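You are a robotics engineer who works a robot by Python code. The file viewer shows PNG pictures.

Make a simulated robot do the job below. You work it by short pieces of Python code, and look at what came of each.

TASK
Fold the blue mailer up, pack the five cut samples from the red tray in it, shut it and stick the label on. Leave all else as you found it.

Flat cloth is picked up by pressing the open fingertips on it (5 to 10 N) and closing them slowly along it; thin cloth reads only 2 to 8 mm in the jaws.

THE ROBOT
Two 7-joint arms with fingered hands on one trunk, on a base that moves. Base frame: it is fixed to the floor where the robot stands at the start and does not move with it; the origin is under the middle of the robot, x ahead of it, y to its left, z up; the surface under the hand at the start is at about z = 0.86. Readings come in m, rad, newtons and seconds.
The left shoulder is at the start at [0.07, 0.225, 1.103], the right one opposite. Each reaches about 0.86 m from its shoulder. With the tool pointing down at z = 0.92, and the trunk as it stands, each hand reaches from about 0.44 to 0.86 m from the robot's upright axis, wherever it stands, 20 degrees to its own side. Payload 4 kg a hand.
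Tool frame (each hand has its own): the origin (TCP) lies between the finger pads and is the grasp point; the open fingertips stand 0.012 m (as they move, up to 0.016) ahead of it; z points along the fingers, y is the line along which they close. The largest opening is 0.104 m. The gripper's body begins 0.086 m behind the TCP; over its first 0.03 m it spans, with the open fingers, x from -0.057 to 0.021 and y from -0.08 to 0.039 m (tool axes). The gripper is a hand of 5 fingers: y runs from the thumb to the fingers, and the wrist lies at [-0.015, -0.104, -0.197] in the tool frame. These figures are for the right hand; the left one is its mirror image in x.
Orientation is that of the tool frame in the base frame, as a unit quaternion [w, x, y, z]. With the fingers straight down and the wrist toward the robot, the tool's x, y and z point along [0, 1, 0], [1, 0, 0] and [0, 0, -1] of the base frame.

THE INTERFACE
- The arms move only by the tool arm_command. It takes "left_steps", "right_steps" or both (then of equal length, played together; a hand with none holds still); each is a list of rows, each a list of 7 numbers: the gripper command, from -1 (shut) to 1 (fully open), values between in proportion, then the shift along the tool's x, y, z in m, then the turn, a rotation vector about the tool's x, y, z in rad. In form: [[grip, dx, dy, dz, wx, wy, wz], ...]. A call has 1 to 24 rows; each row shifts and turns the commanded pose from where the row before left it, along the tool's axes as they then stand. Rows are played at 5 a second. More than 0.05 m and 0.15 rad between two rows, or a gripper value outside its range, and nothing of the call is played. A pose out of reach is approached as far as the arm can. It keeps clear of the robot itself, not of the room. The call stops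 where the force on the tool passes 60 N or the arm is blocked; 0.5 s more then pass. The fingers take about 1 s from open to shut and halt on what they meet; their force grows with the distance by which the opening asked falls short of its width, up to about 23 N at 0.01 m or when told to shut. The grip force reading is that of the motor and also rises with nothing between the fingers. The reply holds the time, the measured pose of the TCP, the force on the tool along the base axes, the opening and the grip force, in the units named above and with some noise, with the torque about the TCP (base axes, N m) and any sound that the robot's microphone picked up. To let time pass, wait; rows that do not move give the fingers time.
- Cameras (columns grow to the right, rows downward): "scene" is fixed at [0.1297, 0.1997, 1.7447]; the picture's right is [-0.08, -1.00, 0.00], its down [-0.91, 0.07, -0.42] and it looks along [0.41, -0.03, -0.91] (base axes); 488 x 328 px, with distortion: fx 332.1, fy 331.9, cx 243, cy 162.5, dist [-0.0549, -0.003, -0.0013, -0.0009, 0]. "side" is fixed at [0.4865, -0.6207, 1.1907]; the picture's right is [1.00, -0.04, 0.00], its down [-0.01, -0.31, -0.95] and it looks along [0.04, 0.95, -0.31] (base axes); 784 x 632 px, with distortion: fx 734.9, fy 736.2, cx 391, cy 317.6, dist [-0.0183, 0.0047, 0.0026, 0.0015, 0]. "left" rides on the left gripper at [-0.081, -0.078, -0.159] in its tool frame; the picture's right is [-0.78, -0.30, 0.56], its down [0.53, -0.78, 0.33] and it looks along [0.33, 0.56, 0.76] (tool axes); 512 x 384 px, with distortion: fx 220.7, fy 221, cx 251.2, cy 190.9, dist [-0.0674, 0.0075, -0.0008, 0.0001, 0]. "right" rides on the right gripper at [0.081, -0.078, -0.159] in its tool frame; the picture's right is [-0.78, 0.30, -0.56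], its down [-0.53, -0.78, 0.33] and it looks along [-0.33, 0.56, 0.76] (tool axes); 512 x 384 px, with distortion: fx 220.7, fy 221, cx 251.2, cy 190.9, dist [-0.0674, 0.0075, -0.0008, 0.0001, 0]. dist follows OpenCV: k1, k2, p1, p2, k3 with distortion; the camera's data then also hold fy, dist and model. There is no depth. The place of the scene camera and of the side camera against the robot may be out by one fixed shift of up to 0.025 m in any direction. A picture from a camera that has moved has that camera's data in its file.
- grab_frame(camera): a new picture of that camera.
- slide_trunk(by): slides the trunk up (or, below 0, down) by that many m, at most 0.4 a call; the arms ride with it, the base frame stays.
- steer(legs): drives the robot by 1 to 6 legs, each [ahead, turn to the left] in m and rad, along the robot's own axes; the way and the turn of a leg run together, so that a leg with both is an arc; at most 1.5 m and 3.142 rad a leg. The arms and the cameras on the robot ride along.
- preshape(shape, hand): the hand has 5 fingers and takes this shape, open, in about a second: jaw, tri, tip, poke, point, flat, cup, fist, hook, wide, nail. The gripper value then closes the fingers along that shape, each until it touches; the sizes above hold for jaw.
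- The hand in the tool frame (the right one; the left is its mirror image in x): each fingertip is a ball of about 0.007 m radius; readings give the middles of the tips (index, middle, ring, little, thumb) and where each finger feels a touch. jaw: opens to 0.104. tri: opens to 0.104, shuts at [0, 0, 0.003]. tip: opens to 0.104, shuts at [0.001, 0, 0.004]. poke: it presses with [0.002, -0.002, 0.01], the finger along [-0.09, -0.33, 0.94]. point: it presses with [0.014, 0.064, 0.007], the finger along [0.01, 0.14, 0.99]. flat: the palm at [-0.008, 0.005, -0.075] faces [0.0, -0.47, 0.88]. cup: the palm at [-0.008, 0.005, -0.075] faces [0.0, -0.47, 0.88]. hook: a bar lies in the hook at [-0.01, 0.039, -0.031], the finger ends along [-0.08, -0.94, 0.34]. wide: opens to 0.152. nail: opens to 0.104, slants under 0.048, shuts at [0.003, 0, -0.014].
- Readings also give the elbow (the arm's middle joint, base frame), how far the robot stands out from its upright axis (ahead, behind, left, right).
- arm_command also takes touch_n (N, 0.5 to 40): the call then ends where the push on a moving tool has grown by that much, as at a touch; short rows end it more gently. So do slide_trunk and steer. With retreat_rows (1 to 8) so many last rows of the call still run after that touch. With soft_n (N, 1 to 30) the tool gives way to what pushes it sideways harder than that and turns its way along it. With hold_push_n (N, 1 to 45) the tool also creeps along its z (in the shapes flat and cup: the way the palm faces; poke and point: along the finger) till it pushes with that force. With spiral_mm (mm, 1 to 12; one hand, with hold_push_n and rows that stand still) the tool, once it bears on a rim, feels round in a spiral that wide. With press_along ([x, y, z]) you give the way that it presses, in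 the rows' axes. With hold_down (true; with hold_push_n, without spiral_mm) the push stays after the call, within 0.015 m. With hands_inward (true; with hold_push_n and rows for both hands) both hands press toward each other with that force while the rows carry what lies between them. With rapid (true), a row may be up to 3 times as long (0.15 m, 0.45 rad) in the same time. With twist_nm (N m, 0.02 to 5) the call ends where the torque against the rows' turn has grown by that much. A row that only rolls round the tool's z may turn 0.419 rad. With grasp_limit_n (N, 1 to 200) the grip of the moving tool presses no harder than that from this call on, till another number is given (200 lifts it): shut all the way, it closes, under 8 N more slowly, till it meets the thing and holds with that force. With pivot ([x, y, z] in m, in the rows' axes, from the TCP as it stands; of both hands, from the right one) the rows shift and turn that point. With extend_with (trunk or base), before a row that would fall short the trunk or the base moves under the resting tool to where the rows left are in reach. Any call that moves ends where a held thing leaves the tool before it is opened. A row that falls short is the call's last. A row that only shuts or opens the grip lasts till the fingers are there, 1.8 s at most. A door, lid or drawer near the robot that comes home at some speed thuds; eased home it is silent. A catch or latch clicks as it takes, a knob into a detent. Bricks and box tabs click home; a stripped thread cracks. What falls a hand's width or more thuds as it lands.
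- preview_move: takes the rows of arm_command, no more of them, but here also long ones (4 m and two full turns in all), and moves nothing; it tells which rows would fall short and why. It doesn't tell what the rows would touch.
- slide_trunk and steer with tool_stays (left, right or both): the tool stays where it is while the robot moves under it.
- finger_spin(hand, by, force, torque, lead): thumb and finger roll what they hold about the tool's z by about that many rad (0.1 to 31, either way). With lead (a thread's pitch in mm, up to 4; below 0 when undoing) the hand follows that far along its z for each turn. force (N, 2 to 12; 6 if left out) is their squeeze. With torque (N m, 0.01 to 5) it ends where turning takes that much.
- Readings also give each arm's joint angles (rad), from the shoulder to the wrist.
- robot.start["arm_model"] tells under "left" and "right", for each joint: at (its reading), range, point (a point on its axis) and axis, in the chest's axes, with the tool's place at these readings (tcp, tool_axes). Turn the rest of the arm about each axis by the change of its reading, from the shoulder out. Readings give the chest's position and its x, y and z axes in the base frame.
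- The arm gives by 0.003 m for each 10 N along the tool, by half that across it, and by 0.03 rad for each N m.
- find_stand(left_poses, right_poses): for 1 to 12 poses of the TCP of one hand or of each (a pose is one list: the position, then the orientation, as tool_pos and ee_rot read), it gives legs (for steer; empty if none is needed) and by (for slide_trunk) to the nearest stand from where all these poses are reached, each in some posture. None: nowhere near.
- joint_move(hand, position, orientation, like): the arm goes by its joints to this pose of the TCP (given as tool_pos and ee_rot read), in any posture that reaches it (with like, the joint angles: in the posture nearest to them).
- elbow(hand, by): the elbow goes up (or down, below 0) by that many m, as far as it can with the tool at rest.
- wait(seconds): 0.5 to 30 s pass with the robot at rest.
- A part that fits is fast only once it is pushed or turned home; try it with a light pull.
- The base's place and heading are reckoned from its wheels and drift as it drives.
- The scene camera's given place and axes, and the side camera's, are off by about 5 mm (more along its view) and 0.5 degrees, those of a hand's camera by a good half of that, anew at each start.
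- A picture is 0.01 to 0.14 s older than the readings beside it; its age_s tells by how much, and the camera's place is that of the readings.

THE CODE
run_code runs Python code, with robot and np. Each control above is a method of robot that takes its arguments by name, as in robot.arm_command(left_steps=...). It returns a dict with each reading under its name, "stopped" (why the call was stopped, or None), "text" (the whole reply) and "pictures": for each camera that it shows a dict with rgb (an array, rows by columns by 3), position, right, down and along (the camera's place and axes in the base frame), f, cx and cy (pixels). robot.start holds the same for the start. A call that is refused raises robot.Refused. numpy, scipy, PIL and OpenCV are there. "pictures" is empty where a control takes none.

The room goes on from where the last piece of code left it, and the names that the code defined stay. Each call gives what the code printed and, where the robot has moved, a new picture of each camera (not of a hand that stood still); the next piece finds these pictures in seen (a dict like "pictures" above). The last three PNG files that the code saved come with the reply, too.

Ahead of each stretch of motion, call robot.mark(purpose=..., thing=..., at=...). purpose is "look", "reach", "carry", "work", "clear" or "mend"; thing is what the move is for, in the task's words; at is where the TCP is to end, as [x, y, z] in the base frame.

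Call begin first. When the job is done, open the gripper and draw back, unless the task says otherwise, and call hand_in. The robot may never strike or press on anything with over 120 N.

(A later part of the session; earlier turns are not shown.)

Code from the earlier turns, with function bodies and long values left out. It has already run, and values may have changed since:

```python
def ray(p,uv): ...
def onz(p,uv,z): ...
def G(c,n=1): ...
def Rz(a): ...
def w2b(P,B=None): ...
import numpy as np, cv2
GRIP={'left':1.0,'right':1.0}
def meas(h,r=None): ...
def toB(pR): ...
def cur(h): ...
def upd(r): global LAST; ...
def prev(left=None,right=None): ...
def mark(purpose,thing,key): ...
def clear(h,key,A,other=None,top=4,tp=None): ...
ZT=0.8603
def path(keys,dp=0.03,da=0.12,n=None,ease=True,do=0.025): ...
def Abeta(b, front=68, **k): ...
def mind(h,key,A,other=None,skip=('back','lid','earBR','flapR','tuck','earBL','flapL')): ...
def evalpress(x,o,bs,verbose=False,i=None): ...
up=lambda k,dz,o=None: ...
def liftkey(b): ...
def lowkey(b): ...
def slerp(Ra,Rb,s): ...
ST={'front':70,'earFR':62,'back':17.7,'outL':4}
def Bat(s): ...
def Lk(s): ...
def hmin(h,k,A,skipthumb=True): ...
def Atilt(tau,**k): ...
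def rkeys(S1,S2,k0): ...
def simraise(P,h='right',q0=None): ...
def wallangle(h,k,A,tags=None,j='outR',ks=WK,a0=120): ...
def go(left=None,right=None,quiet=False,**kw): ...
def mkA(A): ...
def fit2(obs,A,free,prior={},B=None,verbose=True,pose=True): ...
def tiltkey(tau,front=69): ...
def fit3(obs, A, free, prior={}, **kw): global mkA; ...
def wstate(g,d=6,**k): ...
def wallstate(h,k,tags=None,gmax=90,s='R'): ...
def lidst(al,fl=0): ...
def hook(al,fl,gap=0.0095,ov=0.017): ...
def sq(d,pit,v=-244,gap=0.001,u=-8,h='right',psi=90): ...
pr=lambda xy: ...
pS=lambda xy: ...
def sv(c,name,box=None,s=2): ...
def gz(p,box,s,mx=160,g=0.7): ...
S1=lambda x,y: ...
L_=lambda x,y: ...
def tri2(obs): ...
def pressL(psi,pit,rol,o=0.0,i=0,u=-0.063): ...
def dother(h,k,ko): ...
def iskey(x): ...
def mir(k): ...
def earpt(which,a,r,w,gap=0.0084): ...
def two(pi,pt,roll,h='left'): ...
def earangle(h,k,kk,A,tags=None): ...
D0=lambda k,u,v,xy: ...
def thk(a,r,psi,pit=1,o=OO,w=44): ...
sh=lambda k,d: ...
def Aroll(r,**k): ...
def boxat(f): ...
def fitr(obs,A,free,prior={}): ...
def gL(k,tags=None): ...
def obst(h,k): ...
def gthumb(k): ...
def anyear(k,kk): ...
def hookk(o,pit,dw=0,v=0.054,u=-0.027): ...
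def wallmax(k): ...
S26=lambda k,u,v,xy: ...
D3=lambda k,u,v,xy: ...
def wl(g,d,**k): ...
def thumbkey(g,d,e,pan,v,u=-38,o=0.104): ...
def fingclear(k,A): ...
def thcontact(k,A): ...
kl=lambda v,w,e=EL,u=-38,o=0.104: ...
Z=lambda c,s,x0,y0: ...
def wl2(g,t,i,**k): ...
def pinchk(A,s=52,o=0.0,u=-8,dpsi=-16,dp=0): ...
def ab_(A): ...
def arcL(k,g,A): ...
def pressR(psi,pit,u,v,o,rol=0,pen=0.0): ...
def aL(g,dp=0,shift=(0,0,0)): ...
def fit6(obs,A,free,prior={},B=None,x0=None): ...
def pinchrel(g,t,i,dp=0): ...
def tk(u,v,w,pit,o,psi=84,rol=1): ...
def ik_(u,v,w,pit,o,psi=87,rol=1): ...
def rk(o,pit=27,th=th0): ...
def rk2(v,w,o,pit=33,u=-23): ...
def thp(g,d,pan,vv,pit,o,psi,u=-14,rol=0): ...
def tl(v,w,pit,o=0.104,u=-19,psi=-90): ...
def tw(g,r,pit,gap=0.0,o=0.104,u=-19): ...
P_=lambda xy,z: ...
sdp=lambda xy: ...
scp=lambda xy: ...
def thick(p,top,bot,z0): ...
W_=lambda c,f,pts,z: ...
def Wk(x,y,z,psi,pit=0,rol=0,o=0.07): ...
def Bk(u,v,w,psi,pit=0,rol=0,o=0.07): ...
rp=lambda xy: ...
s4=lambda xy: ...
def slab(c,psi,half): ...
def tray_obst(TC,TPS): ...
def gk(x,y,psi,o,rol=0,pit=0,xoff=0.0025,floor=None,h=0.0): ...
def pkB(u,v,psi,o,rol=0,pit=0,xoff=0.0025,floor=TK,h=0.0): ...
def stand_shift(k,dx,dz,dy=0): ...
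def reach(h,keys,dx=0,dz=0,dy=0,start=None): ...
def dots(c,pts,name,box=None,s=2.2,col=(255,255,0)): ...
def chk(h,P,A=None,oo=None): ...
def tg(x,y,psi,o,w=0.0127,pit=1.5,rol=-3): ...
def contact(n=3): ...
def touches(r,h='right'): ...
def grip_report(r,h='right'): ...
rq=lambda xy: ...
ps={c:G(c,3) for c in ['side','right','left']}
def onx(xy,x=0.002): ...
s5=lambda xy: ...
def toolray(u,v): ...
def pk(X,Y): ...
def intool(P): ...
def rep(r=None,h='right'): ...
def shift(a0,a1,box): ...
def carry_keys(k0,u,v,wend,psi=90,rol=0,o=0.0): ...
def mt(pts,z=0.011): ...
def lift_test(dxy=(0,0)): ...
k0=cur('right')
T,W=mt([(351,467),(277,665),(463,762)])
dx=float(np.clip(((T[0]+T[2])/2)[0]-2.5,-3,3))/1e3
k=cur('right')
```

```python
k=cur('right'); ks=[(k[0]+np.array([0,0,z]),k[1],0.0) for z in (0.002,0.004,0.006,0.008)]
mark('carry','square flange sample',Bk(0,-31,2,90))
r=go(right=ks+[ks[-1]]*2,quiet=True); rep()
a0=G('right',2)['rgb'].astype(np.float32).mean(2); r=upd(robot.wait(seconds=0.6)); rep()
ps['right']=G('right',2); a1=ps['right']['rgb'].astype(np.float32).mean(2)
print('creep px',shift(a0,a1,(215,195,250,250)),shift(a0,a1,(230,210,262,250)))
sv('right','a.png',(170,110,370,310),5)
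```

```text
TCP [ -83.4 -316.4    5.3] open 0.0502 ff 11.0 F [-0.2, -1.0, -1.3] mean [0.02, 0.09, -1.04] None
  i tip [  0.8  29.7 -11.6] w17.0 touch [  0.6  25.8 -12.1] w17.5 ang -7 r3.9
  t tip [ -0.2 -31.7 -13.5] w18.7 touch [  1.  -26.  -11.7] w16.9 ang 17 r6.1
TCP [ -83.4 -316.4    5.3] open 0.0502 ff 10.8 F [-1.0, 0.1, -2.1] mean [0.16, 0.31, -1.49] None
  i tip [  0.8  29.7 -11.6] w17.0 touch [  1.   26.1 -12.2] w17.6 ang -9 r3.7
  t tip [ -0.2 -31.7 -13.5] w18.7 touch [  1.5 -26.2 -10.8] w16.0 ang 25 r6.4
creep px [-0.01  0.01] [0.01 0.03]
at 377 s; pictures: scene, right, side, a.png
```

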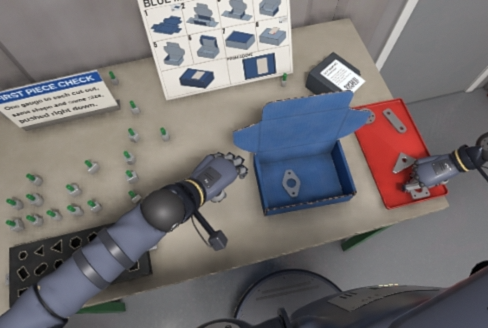

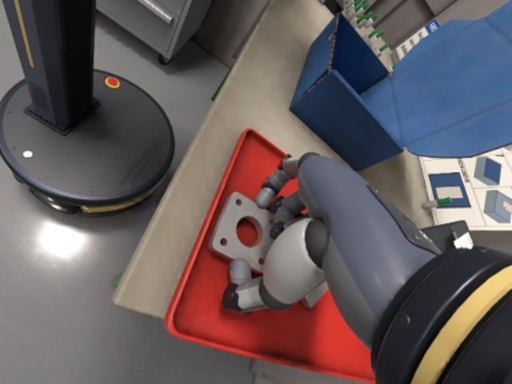

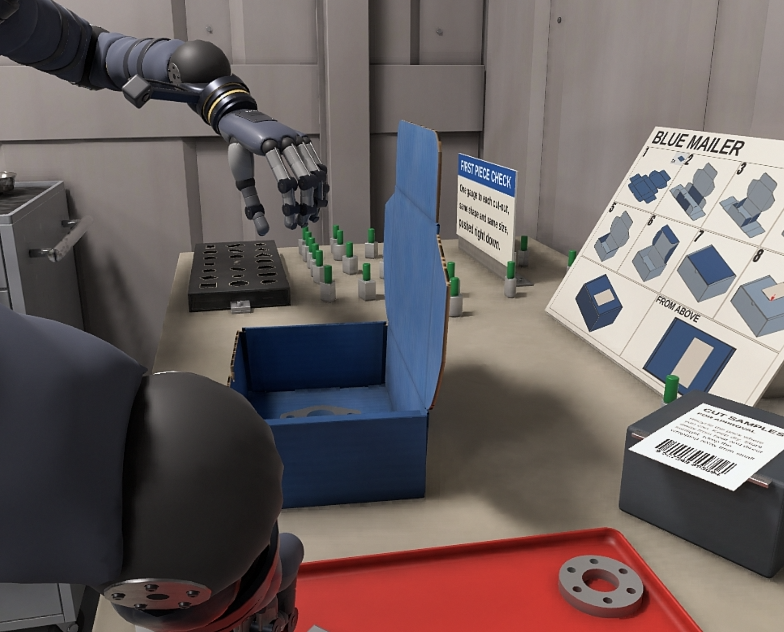

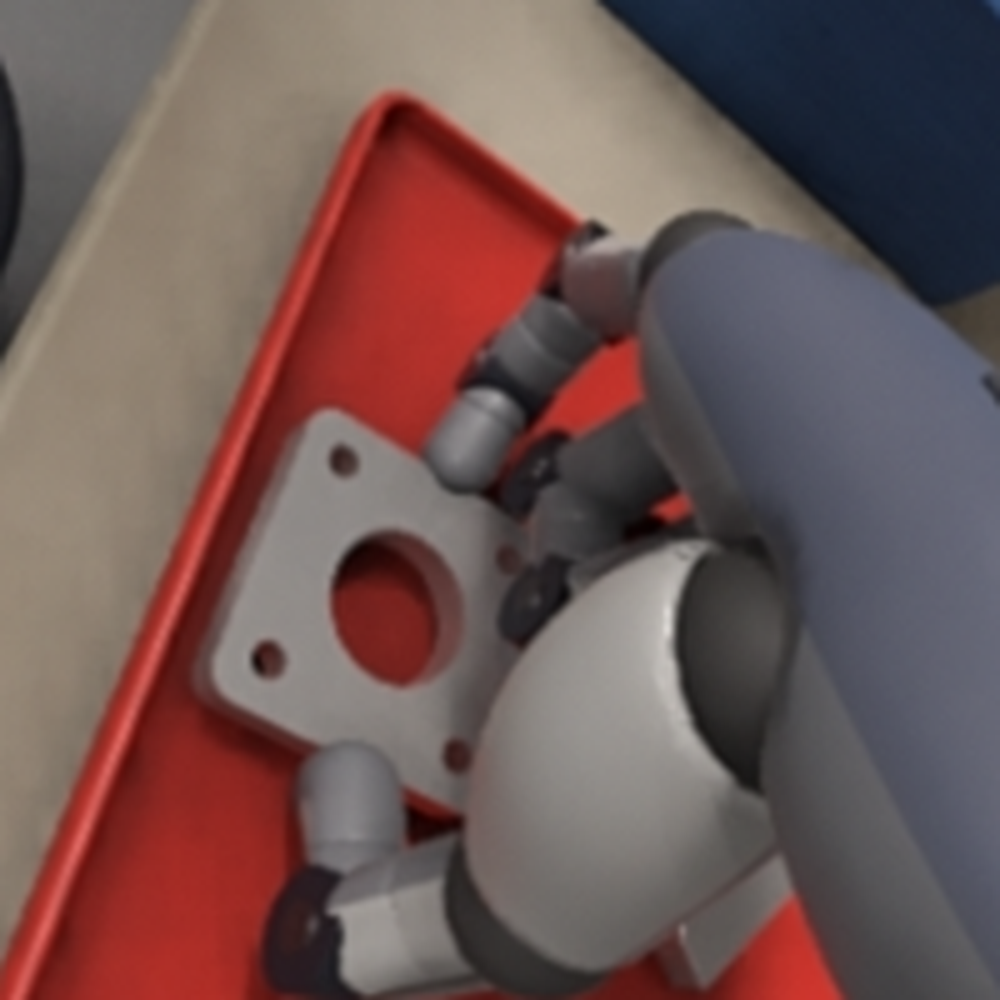

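```python
ps['scene']=G('scene',4)
Wv=onz(ps['scene'],[((X+0.5)/5-0.5+230,(Y+0.5)/5-0.5+90) for X,Y in [(308,466),(297,414),(317,517),(262,462),(353,467)]],ZT+0.011); print(np.round(w2b(Wv)*1e3,1))
k0=cur('right')
keys=[k0,(k0[0]+[0.003,0.003,0.032],k0[1],0.0),Bk(-58,-250,88,90,0,0,0.0),Bk(-26,-130,110,90,0,0,0.0),Bk(-6,-42,100,90,0,0,0.0),Bk(-2,-28,66,90,0,0,0.0),Bk(-2,-30,10,90,0,0,0.0)]
P=path(keys,dp=0.026); print(len(P))
for k in P[2:]: print(np.round(k[0]*1e3),clear('right',(k[0],k[1],0.09),ST,other=cur('left'),top=3))
prev(right=P)
```

```text
[[ -1.7  26.8  11. ]
 [ 29.9  25.5  11. ]
 [-31.7  29.   11. ]
 [  5.3  51.5  11. ]
 [ -6.9   2.3  11. ]]
18
[ -73. -296.   62.] tray/middle3 45 table/middle3 49 outR/middle2 109
[ -66. -276.   76.] tray/middle3 50 table/middle3 63 outR/middle2 90
[ -59. -254.   86.] tray/middle3 61 outR/middle2 70 outR/middle3 71
[ -52. -231.   94.] outR/middle2 52 outR/middle3 52 topR/middle2 53
[ -46. -208.  100.] outR/index3 32 topR/index3 33 earFR/index3 37
[ -39. -184.  105.] topR/middle3 18 outR/middle3 18 inR/middle3 22
[ -33. -159.  108.] topR/middle3 20 inR/middle3 21 outR/middle3 24
[ -27. -135.  110.] topR/middle3 34 inR/middle3 34 outR/middle3 39
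[ -21. -110.  110.] flapR/palm 45 lid/palm 45 outR/thumb3 46
[-16. -85. 108.] topR/thumb3 28 outR/thumb3 28 inR/thumb3 32
[-10. -61. 105.] topR/thumb3 19 inR/thumb3 20 outR/thumb3 21
[ -5. -38.  96.] inR/thumb3 17 topR/thumb3 17 outR/thumb3 23
[ -2. -29.  73.] inR/thumb3 21 topR/thumb3 23 lid/palm 24
[ -2. -28.  48.] inR/thumb2 21 inR/thumb3 22 lid/palm 22
[ -2. -29.  23.] base/middle3 7 table/middle3 9 lid/palm 21
[ -2. -30.  10.] base/middle3 -4 table/middle3 -3 base/middle2 11
every row is in reach
right fingertips at the last pose, as now bent (base frame): [[0.433, 0.024, 0.882], [0.446, -0.007, 0.929], [0.463, -0.008, 0.936], [0.475, -0.008, 0.941], [0.44, -0.037, 0.883]]
at 377 s; pictures: scene, side
```

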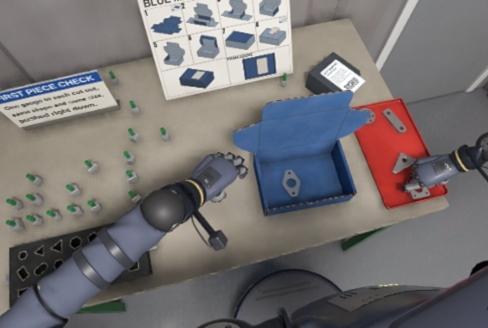

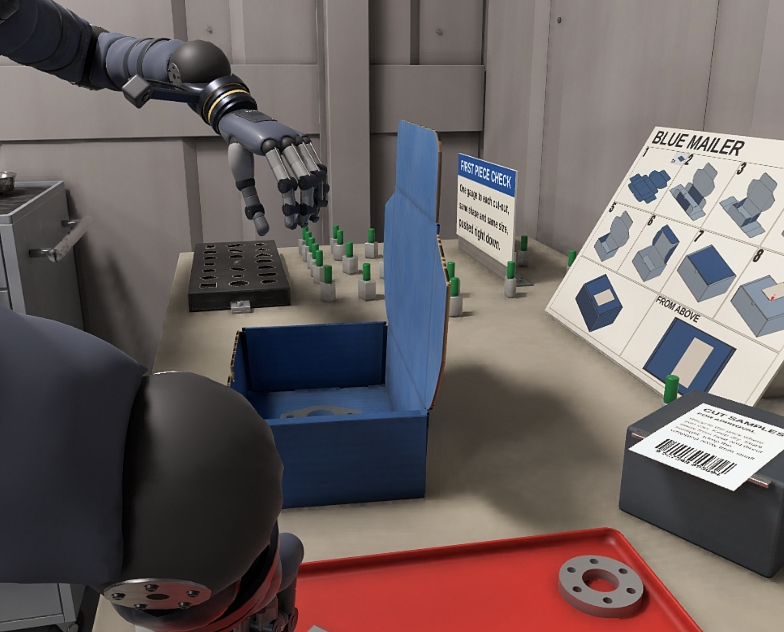

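```python
keys[-2]=Bk(-2,-30,66,90,0,0,0.0); keys[-1]=Bk(-2,-34,9,90,0,0,0.0)
P=path(keys,dp=0.026)
mark('carry','square flange sample',keys[-1])
r=go(right=P,quiet=True); rep()
ps['right']=G('right',2); sv('right','a.png',(170,110,370,310),5)
kh=Wk(0.607,-0.293,ZT+0.016,114,0,0,0.033)
Prel=[Bk(-2,-34,10,90,0,0,0.057),Bk(-2,-34,15,90,0,0,0.057)]
Pb=path([Prel[-1],Bk(-2,-30,62,90,0,0,0.057),Bk(-5,-52,100,90,0,0,0.05),Bk(-6,-130,108,92,0,0,0.04),Bk(6,-222,100,97,0,0,0.033),Bk(80,-305,72,104,0,0,0.033),up(kh,0.02),kh],dp=0.034)
print(len(Pb))
for k in Pb: print(np.round(k[0]*1e3),clear('right',(k[0],k[1],0.08),ST,other=cur('left'),top=3))
prev(right=Prel+Pb)
```

```text
TCP [ -3.2 -33.    8. ] open 0.0502 ff 11.3 F [-0.4, 0.0, -1.4] mean None None
  i tip [  0.8  29.7 -11.6] w19.6 touch [  0.3  24.7 -10.3] w18.3 ang 14 r5.2
  t tip [  0.5 -31.3 -12.7] w20.7 touch [ -3.2 -26.2  -4.9] w12.9 ang 51 r10.0
16
[ -2. -31.  31.] base/middle3 14 table/middle3 17 inR/thumb2 21
[ -2. -30.  63.] inR/thumb2 22 inR/thumb3 23 lid/palm 23
[ -4. -42.  92.] inR/thumb3 16 topR/thumb3 16 outR/thumb3 22
[ -5. -70. 104.] topR/thumb3 18 outR/thumb3 19 inR/thumb3 20
[  -6. -102.  107.] lid/palm 29 flapR/palm 30 outR/thumb3 34
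[  -6. -134.  108.] flapR/palm 29 topR/middle3 30 inR/middle3 30
[  -4. -166.  107.] topR/middle3 16 inR/middle3 18 outR/middle3 18
[   1. -197.  103.] flapR/little1 27 outR/ring3 29 topR/ring3 29
[   8. -228.   99.] flapR/little1 25 flapR/little3 28 outR/ring3 53
[  23. -255.   93.] flapR/little2 27 flapR/little3 30 tray/middle3 67
[  45. -277.   86.] flapR/little2 43 flapR/little3 46 tray/middle3 62
[  68. -297.   77.] flapR/ring1 61 tray/middle3 63 table/middle3 64
[  94. -313.   66.] tray/thumb3 48 table/middle3 53 flapR/middle1 79
[ 121. -325.   55.] tray/thumb3 33 table/middle3 41 label/little2 83
[ 138. -332.   32.] tray/thumb3 9 table/middle3 18 label/little1 71
[ 138. -332.   16.] tray/thumb3 -3 table/middle3 2 label/little1 71
every row is in reach
right fingertips at the last pose, as now bent (base frame): [[0.593, -0.266, 0.889], [0.616, -0.291, 0.936], [0.631, -0.286, 0.942], [0.643, -0.283, 0.948], [0.618, -0.322, 0.89]]
at 381 s; pictures: scene, right, side, a.png
```

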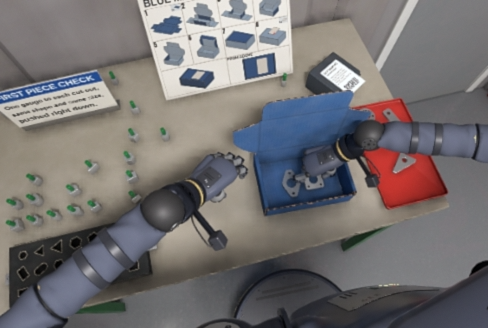

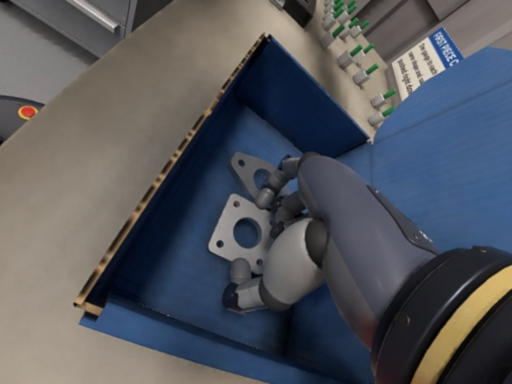

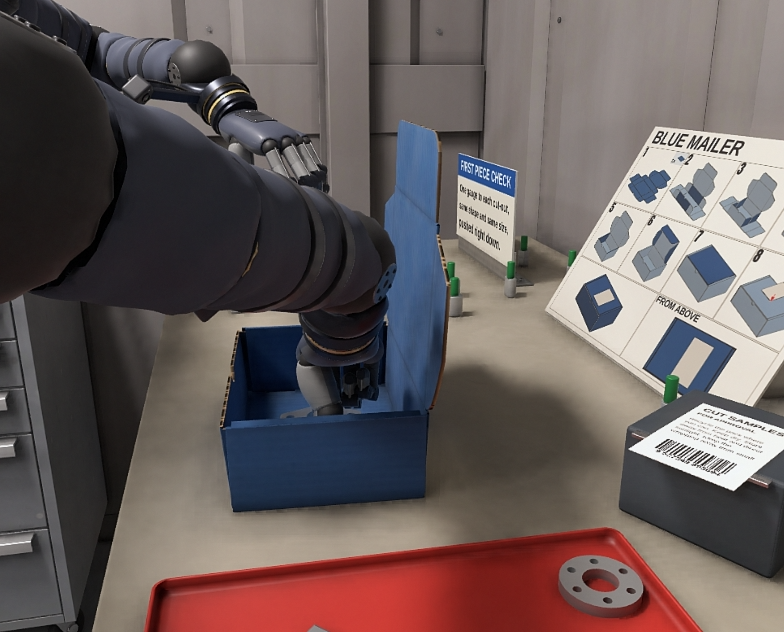

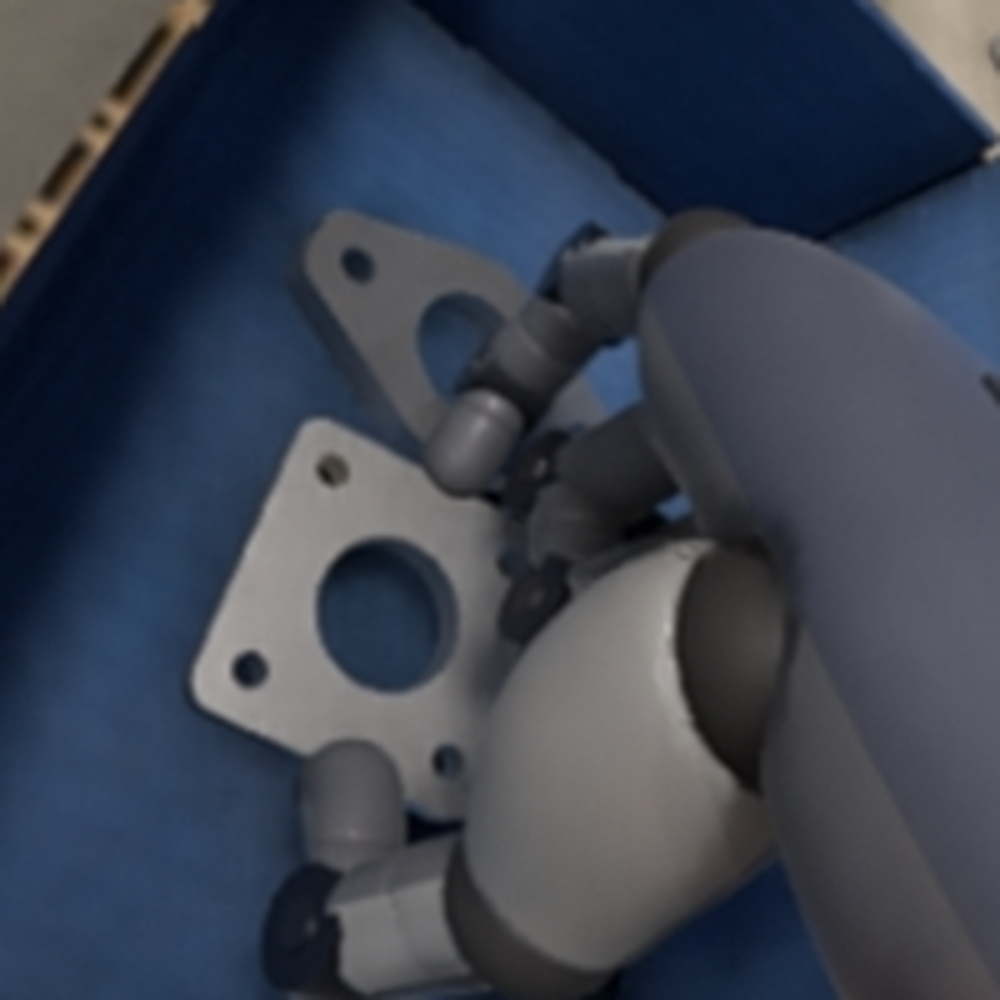

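```python
mark('clear','square flange sample',Prel[-1])
r=go(right=Prel,quiet=True); rep()
mark('reach','link sample',kh)
r=go(right=Pb,quiet=True); rep()
for c in ('right','side','scene'): ps[c]=G(c,3)
sv('right','a.png',(170,110,370,310),5)
sv('right','b.png',(120,150,400,384),4)
sv('scene','c.png',(230,90,460,230),5)
```

```text
TCP [ -2.1 -32.8  16.3] open 0.0571 ff 0.2 F [0.5, 0.8, 0.7] mean None None
  i tip [-0.2 35.1 -7.3] w23.6
  t tip [  0.1 -35.5  -8.2] w24.5
TCP [ 136.6 -330.6   15.3] open 0.0334 ff 0.1 F [-0.3, -0.3, -0.9] mean None None
  i tip [  2.   24.  -14.8] w30.0
  t tip [  0.7 -24.  -15.2] w30.6
at 386 s; pictures: scene, right, side, a.png, b.png, c.png
```

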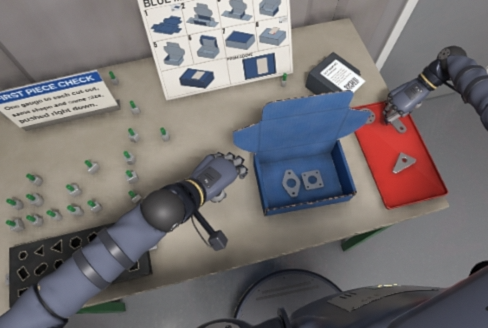

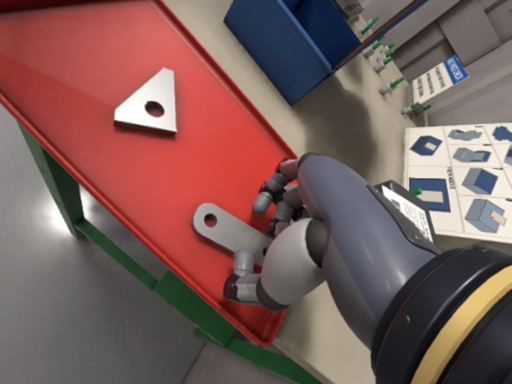

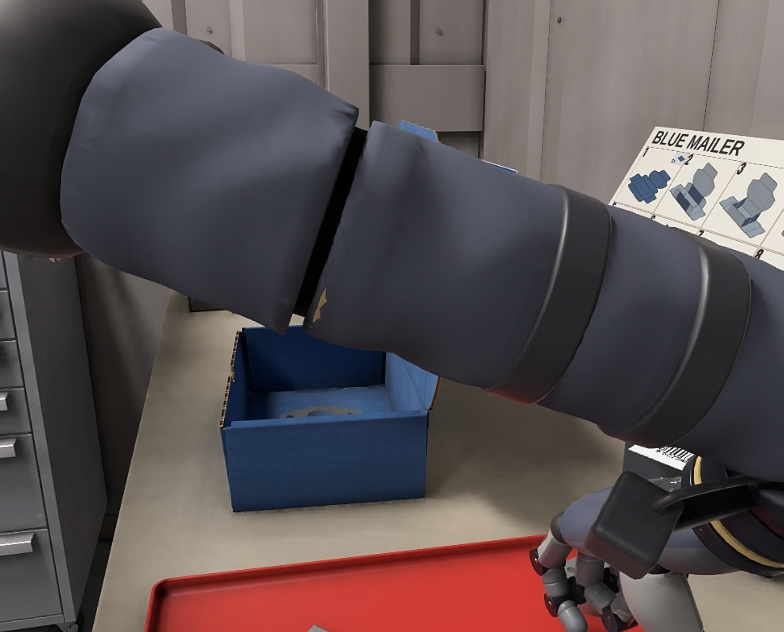

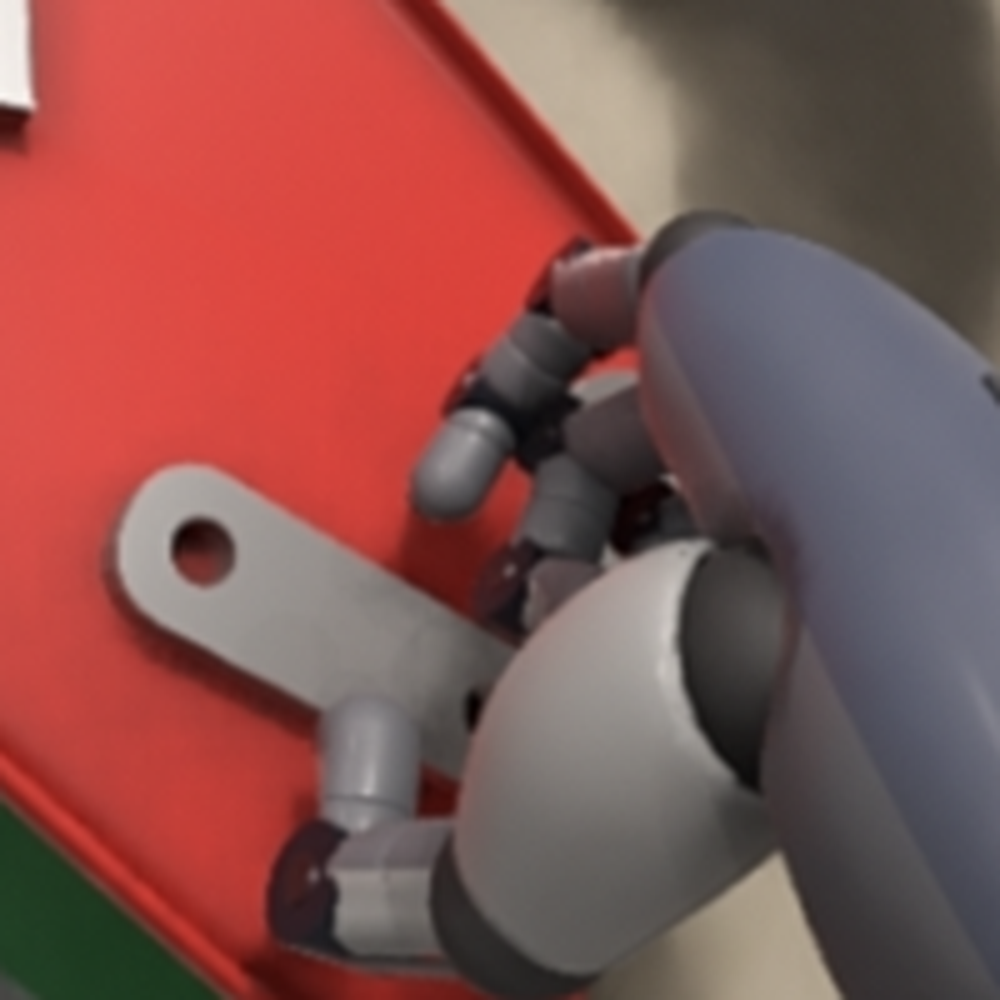

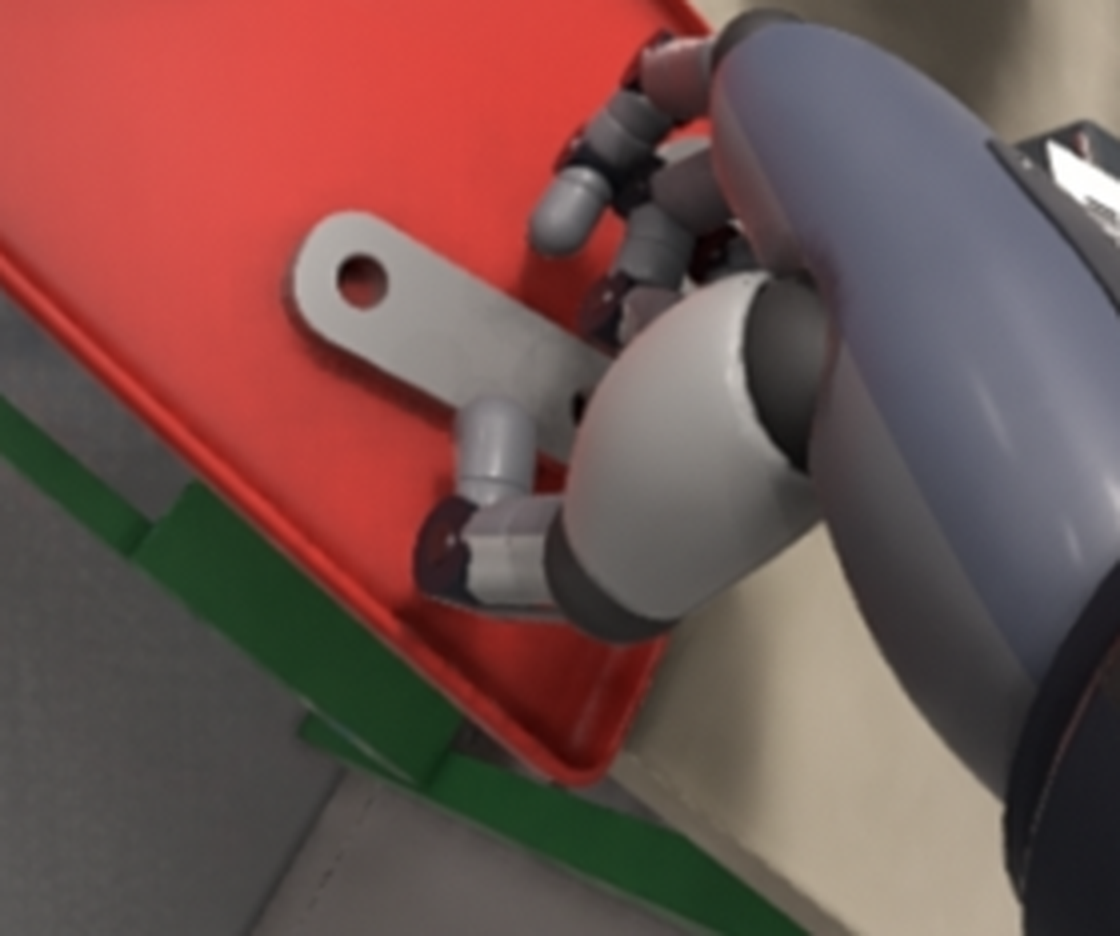

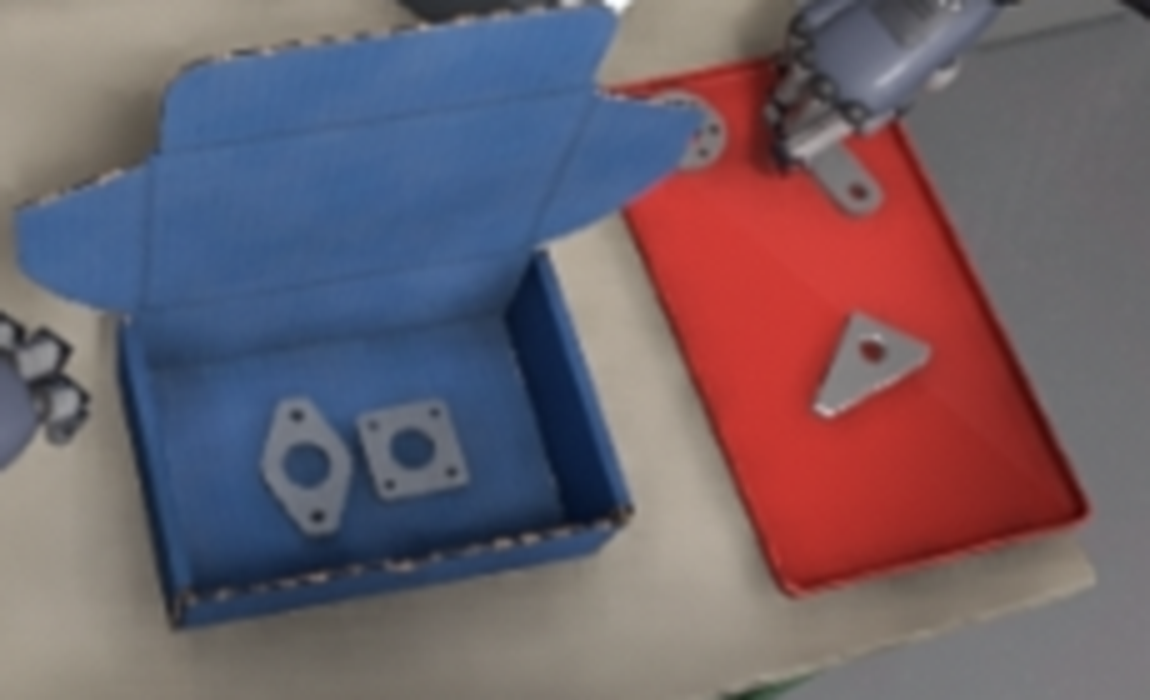

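```python
T,W=mt([(202,551),(122,525),(240,480),(500,638),(160,624),(315,705),(455,778),(464,705)]); print(np.round(T,1))
T,W=mt([(0,750),(130,862),(250,972)],0.013); print('rim',np.round(T,1))
# triangle, seen in the same picture
Wt=onz(ps['right'],[(174.5,70.5),(164,67.5),(114.5,109),(114,120),(176,131.5),(154.5,109)],ZT+0.011); print(np.round(Wt,4))
sv('right','b.png',(100,55,200,145),10)
print(toB(meas('right'))[0]*1e3,cur('right')[0]*1e3)
```

```text
[[ 32.7  -2.4   4.3]
 [ 46.3  -5.5   4.2]
 [ 31.8  12.3   4.2]
 [-27.2  12.6   4.3]
 [ 34.  -16.5   4.3]
 [  4.2 -16.    4.3]
 [-25.9 -15.6   4.4]
 [-23.6  -2.8   4.3]]
rim [[ 47.7 -43.9   2.3]
 [ 24.  -50.    2.4]
 [  0.3 -57.    2.4]]
[[ 0.4413 -0.2415  0.8713]
 [ 0.4361 -0.2502  0.8713]
 [ 0.4637 -0.316   0.8713]
 [ 0.4722 -0.3215  0.8713]
 [ 0.4988 -0.2825  0.8713]
 [ 0.4735 -0.2865  0.8713]]
[ 136.6122 -330.6083   15.3   ] [ 138.0676 -332.1581   16.    ]
at 386 s; pictures: b.png
```

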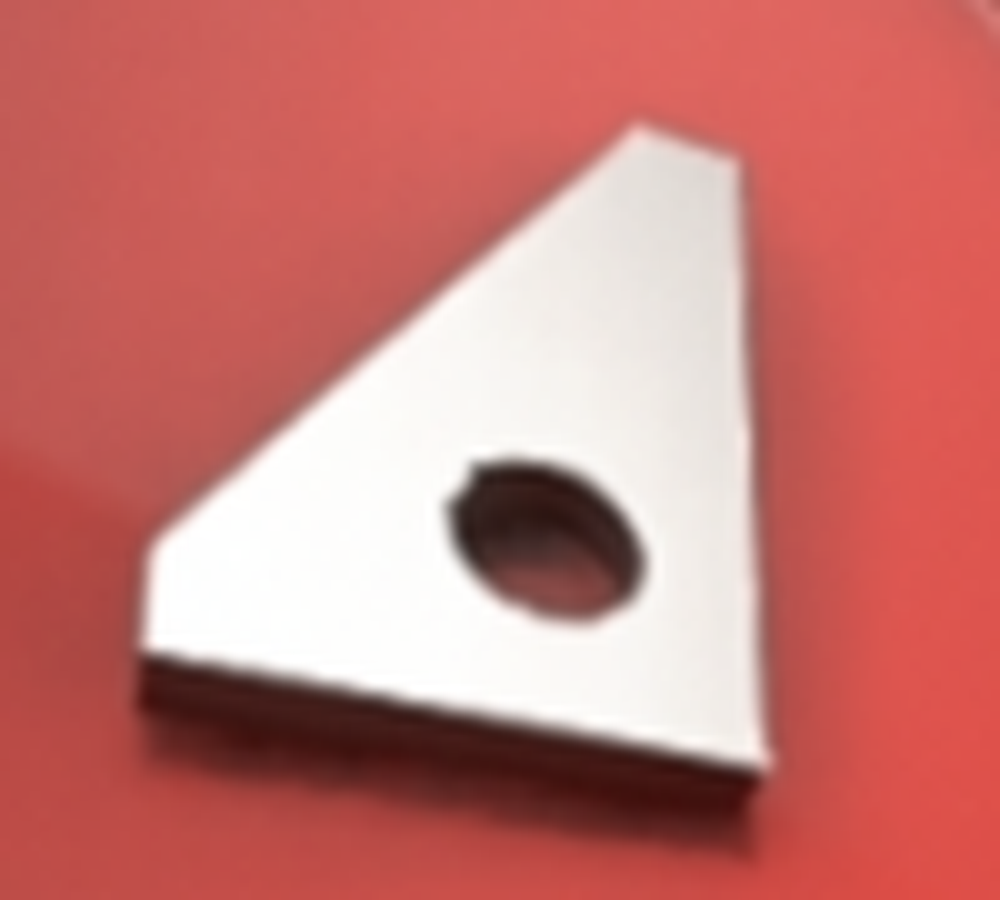

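```python
def onx(X,Y,x):
    p,R=meas('right'); c=ps['right']; o=R.T@(np.array(c['position'])-p); d=R.T@ray(c,pk(X,Y))[0]
    return np.round((o+d*(x-o[0])/d[0])*1e3,1)
for x in (0.007,0.009,0.011): print(x,[onx(X,Y,x) for X,Y in [(303,885),(268,905),(290,945),(310,825)]])
print([onx(368,740,x) for x in (0,0.001,0.002)])
```

```text
0.007 [array([  7. , -46.7, -17.6]), array([  7. , -49.5,  -9.5]), array([  7. , -54.5, -19.5]), array([  7. , -38.2, -13.7])]
0.009 [array([  9. , -47.5, -21.5]), array([  9. , -50.2, -13.6]), array([  9. , -55.1, -23.3]), array([  9. , -39.2, -17.7])]
0.011 [array([ 11. , -48.2, -25.3]), array([ 11. , -50.9, -17.7]), array([ 11. , -55.6, -27.2]), array([ 11. , -40.2, -21.7])]
[array([  0. , -21.7,  -9.1]), array([  1. , -22.4, -11. ]), array([  2. , -23. , -12.9])]
at 386 s; pictures: none, as the robot has not moved
```

```python
def tgt(dx,dy,w,o,dpsi=0):
    p,R=meas('right'); q=w2b(p+R@np.array([dx,dy,0])/1e3); q[2]=w/1e3
    return (q,Rz(np.radians(dpsi))@cur('right')[1],o)
k=tgt(-2.5,1.0,-1,0.033)
mark('reach','link sample',k)
r=go(right=[up(k,0.009),up(k,0.003),k],quiet=True); rep()
r=go(right=[cur('right')]*3,hold_push_n=3.5,quiet=True); rep()
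ps['right']=G('right',2); sv('right','b.png',(170,110,370,330),4.5)
```

```text
TCP [ 139.6 -329.3    0.3] open 0.0335 ff 0.1 F [-0.9, -0.8, 8.0] mean None None
  i tip [  2.   24.  -14.8] w14.9
  t tip [  2.6 -23.3 -17.2] w17.7 touch [ -1.7 -17.1  -8.7] w9.2 ang 49 r11.4
TCP [ 138.5 -328.5    3.9] open 0.0332 ff 0.1 F [-0.7, 0.6, 7.0] mean [-1.37, 0.32, 6.4] None
  i tip [  2.   24.  -14.8] w18.5
  t tip [  2.1 -23.5 -14.4] w18.5 touch [ -1.6 -17.7  -6.7] w10.8 ang 49 r10.3
at 388 s; pictures: scene, right, side, b.png
```

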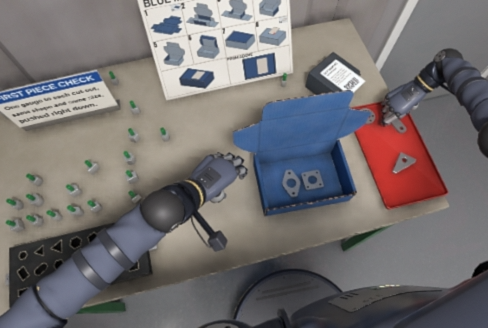

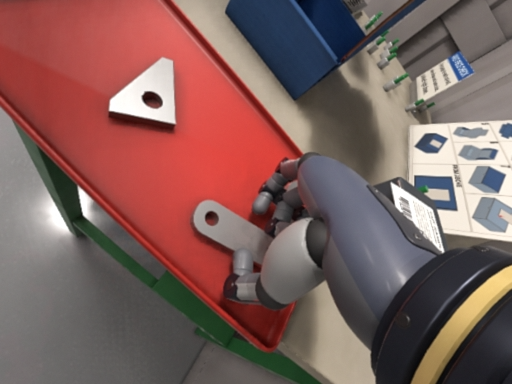

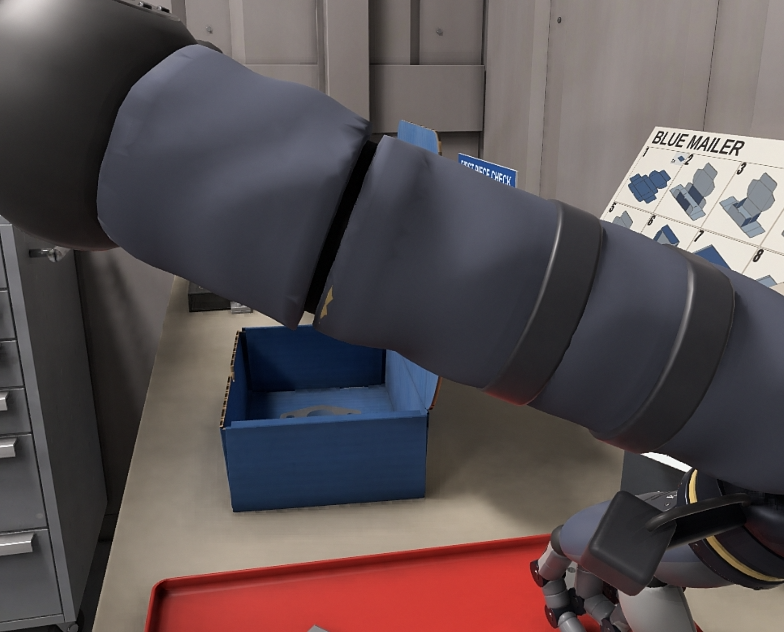

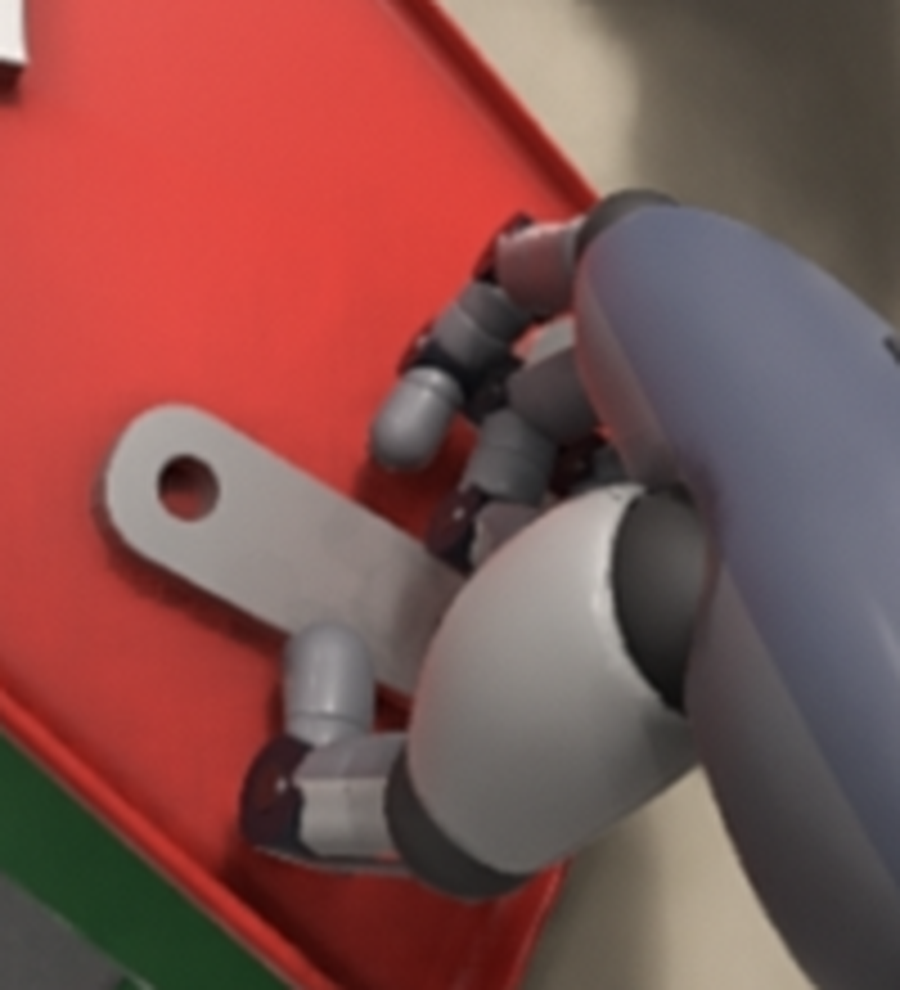

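```python
ka=tgt(0,-0.8,5.0,0.033); kb=tgt(0,-2.6,4.0,0.033); kc=tgt(0,-2.6,-1.5,0.033)
mark('mend','link sample',kc)
r=go(right=[ka,kb,kc],quiet=True); rep()
r=go(right=[cur('right')]*3,hold_push_n=3.5,quiet=True); rep()
ps['right']=G('right',2); sv('right','b.png',(170,110,370,330),4.5)
```

```text
TCP [ 139.7 -331.1   -1.2] open 0.0341 ff 0.1 F [0.3, 0.0, 0.1] mean None None
  i tip [  2.   24.  -14.8] w13.5
  t tip [  1.2 -25.6 -14.9] w13.8
TCP [ 139.7 -331.4   -3.2] open 0.0341 ff 0.0 F [-0.1, 0.2, 0.9] mean [0.43, 0.59, 0.0] None
  i tip [  2.   24.  -14.8] w11.5 touch [ 6.1 20.  -7. ] w3.7 ang 54 r9.7
  t tip [  1.2 -25.6 -14.9] w11.8
at 390 s; pictures: scene, right, side, b.png
```

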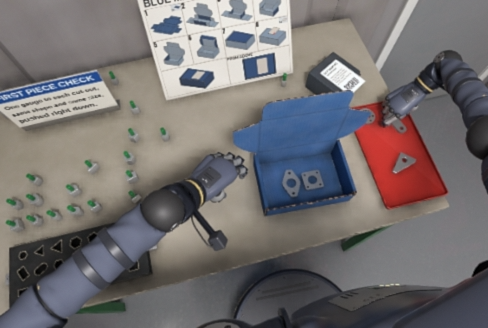

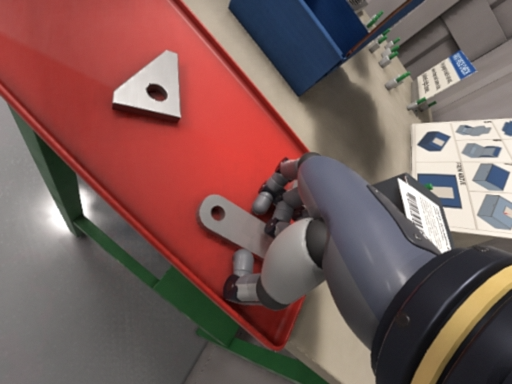

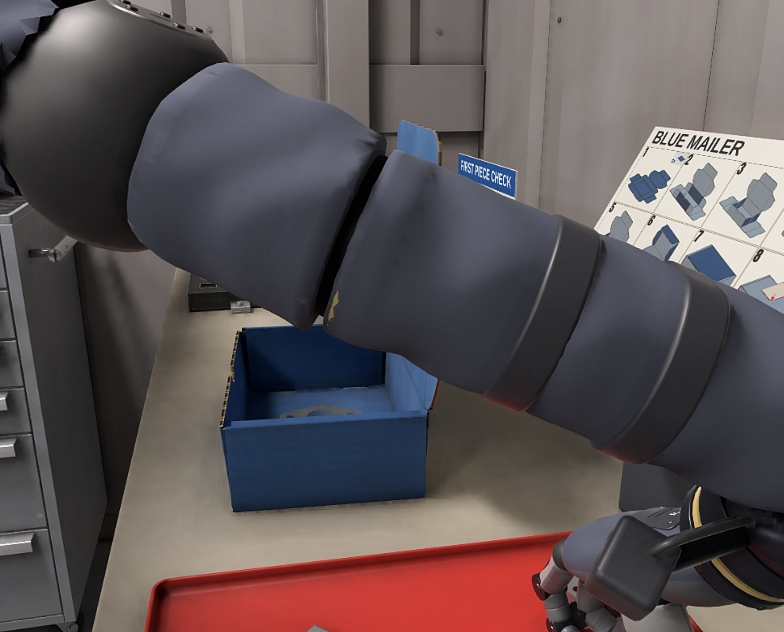

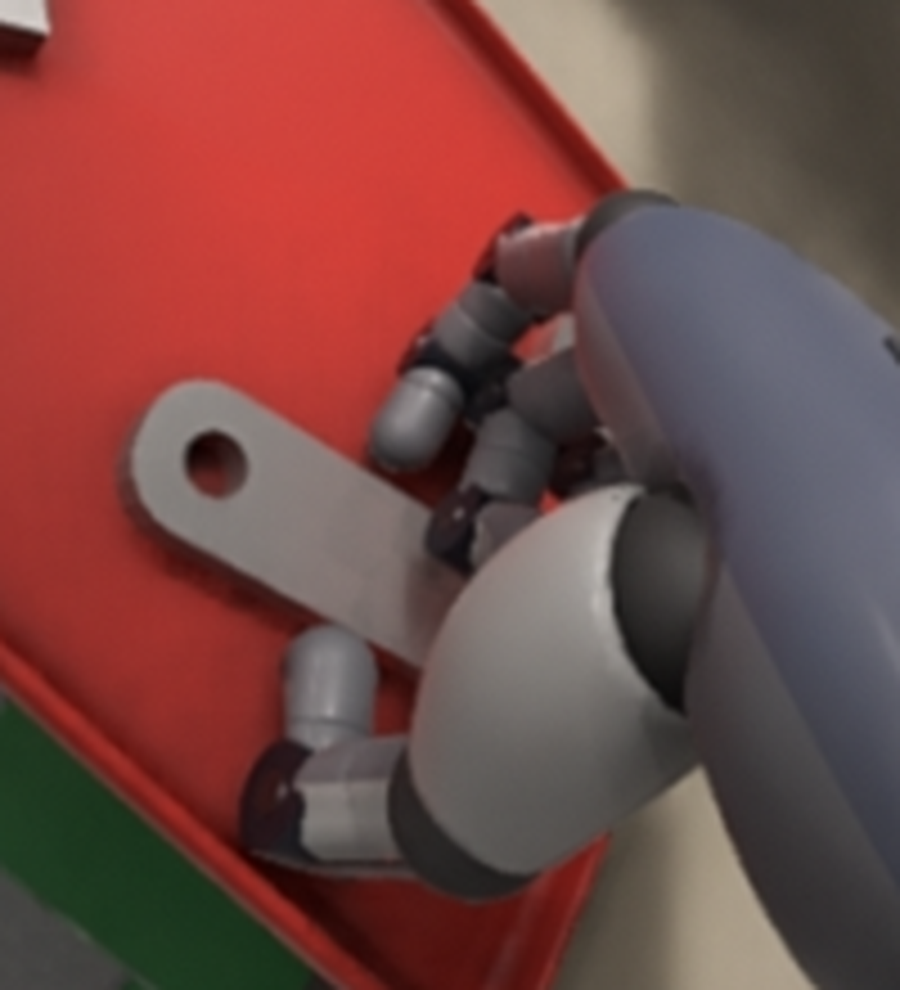

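```python
def shut_lift(name,dest,F=10,z=(0.002,0.004,0.007,0.010)):
    k=cur('right'); mark('reach',name,k)
    r=go(right=[(k[0],k[1],0.0)]*2,hold_push_n=3.5,grasp_limit_n=F,quiet=True); rep()
    r=go(right=[cur('right')]*2,hold_push_n=3.5,quiet=True); rep()
    k=cur('right'); ks=[(k[0]+np.array([0,0,a]),k[1],0.0) for a in z]
    mark('carry',name,dest)
    r=go(right=ks+[ks[-1]]*2,quiet=True); rep()
    a0=G('right',2)['rgb'].astype(np.float32).mean(2); r=upd(robot.wait(seconds=0.5)); rep()
    ps['right']=G('right',2); a1=ps['right']['rgb'].astype(np.float32).mean(2)
    try: print('creep px',shift(a0,a1,(200,195,250,250)),shift(a0,a1,(230,210,262,250)))
    except Exception as e: print(e)
    sv('right','a.png',(170,110,370,310),5); return r
r=shut_lift('link sample',Bk(-2,-33,8,90))
```

```text
TCP [ 139.6 -331.4   -3.1] open 0.0228 ff 10.2 F [0.7, -0.5, 3.6] mean [0.64, -0.6, 4.64] None
  i tip [  1.6  17.8 -14.8] w11.6 touch [ 1.  12.6 -8.5] w5.4 ang 50 r8.2
  t tip [  2.1 -21.2 -14.1] w11.1 touch [ -0.2 -15.1 -11.5] w8.4 ang 22 r7.0
TCP [ 139.6 -331.4   -3. ] open 0.0228 ff 9.7 F [0.0, -0.2, 1.5] mean [0.11, -1.08, 4.39] None
  i tip [  1.6  17.8 -14.8] w11.7 touch [ 0.4 13.2 -9.9] w6.9 ang 46 r6.8
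  t tip [  2.1 -21.2 -14.1] w11.2 touch [  0.2 -15.  -12.4] w9.4 ang 15 r6.7
TCP [ 139.9 -330.6    5.7] open 0.0222 ff 10.3 F [-0.4, 1.3, -0.8] mean [0.35, -0.13, -1.4] None
  i tip [  2.1  17.7 -13.1] w18.7 touch [  0.3  13.2 -10.8] w16.5 ang 25 r5.4
  t tip [  2.3 -21.2 -13.5] w19.3 touch [  1.2 -15.5 -11.5] w17.2 ang 19 r6.1
TCP [ 139.7 -330.8    5.4] open 0.0222 ff 9.8 F [0.6, 0.2, -2.1] mean [-0.07, -0.14, -0.99] None
  i tip [  2.1  17.7 -13.1] w18.4 touch [ 0.  12.3 -9.7] w15.1 ang 30 r6.7
  t tip [  2.3 -21.2 -13.5] w19.0 touch [  0.8 -14.5 -12.4] w17.8 ang 9 r7.0
creep px [ 0.   -0.02] [-0.01 -0.01]
at 394 s; pictures: scene, right, side, a.png
```

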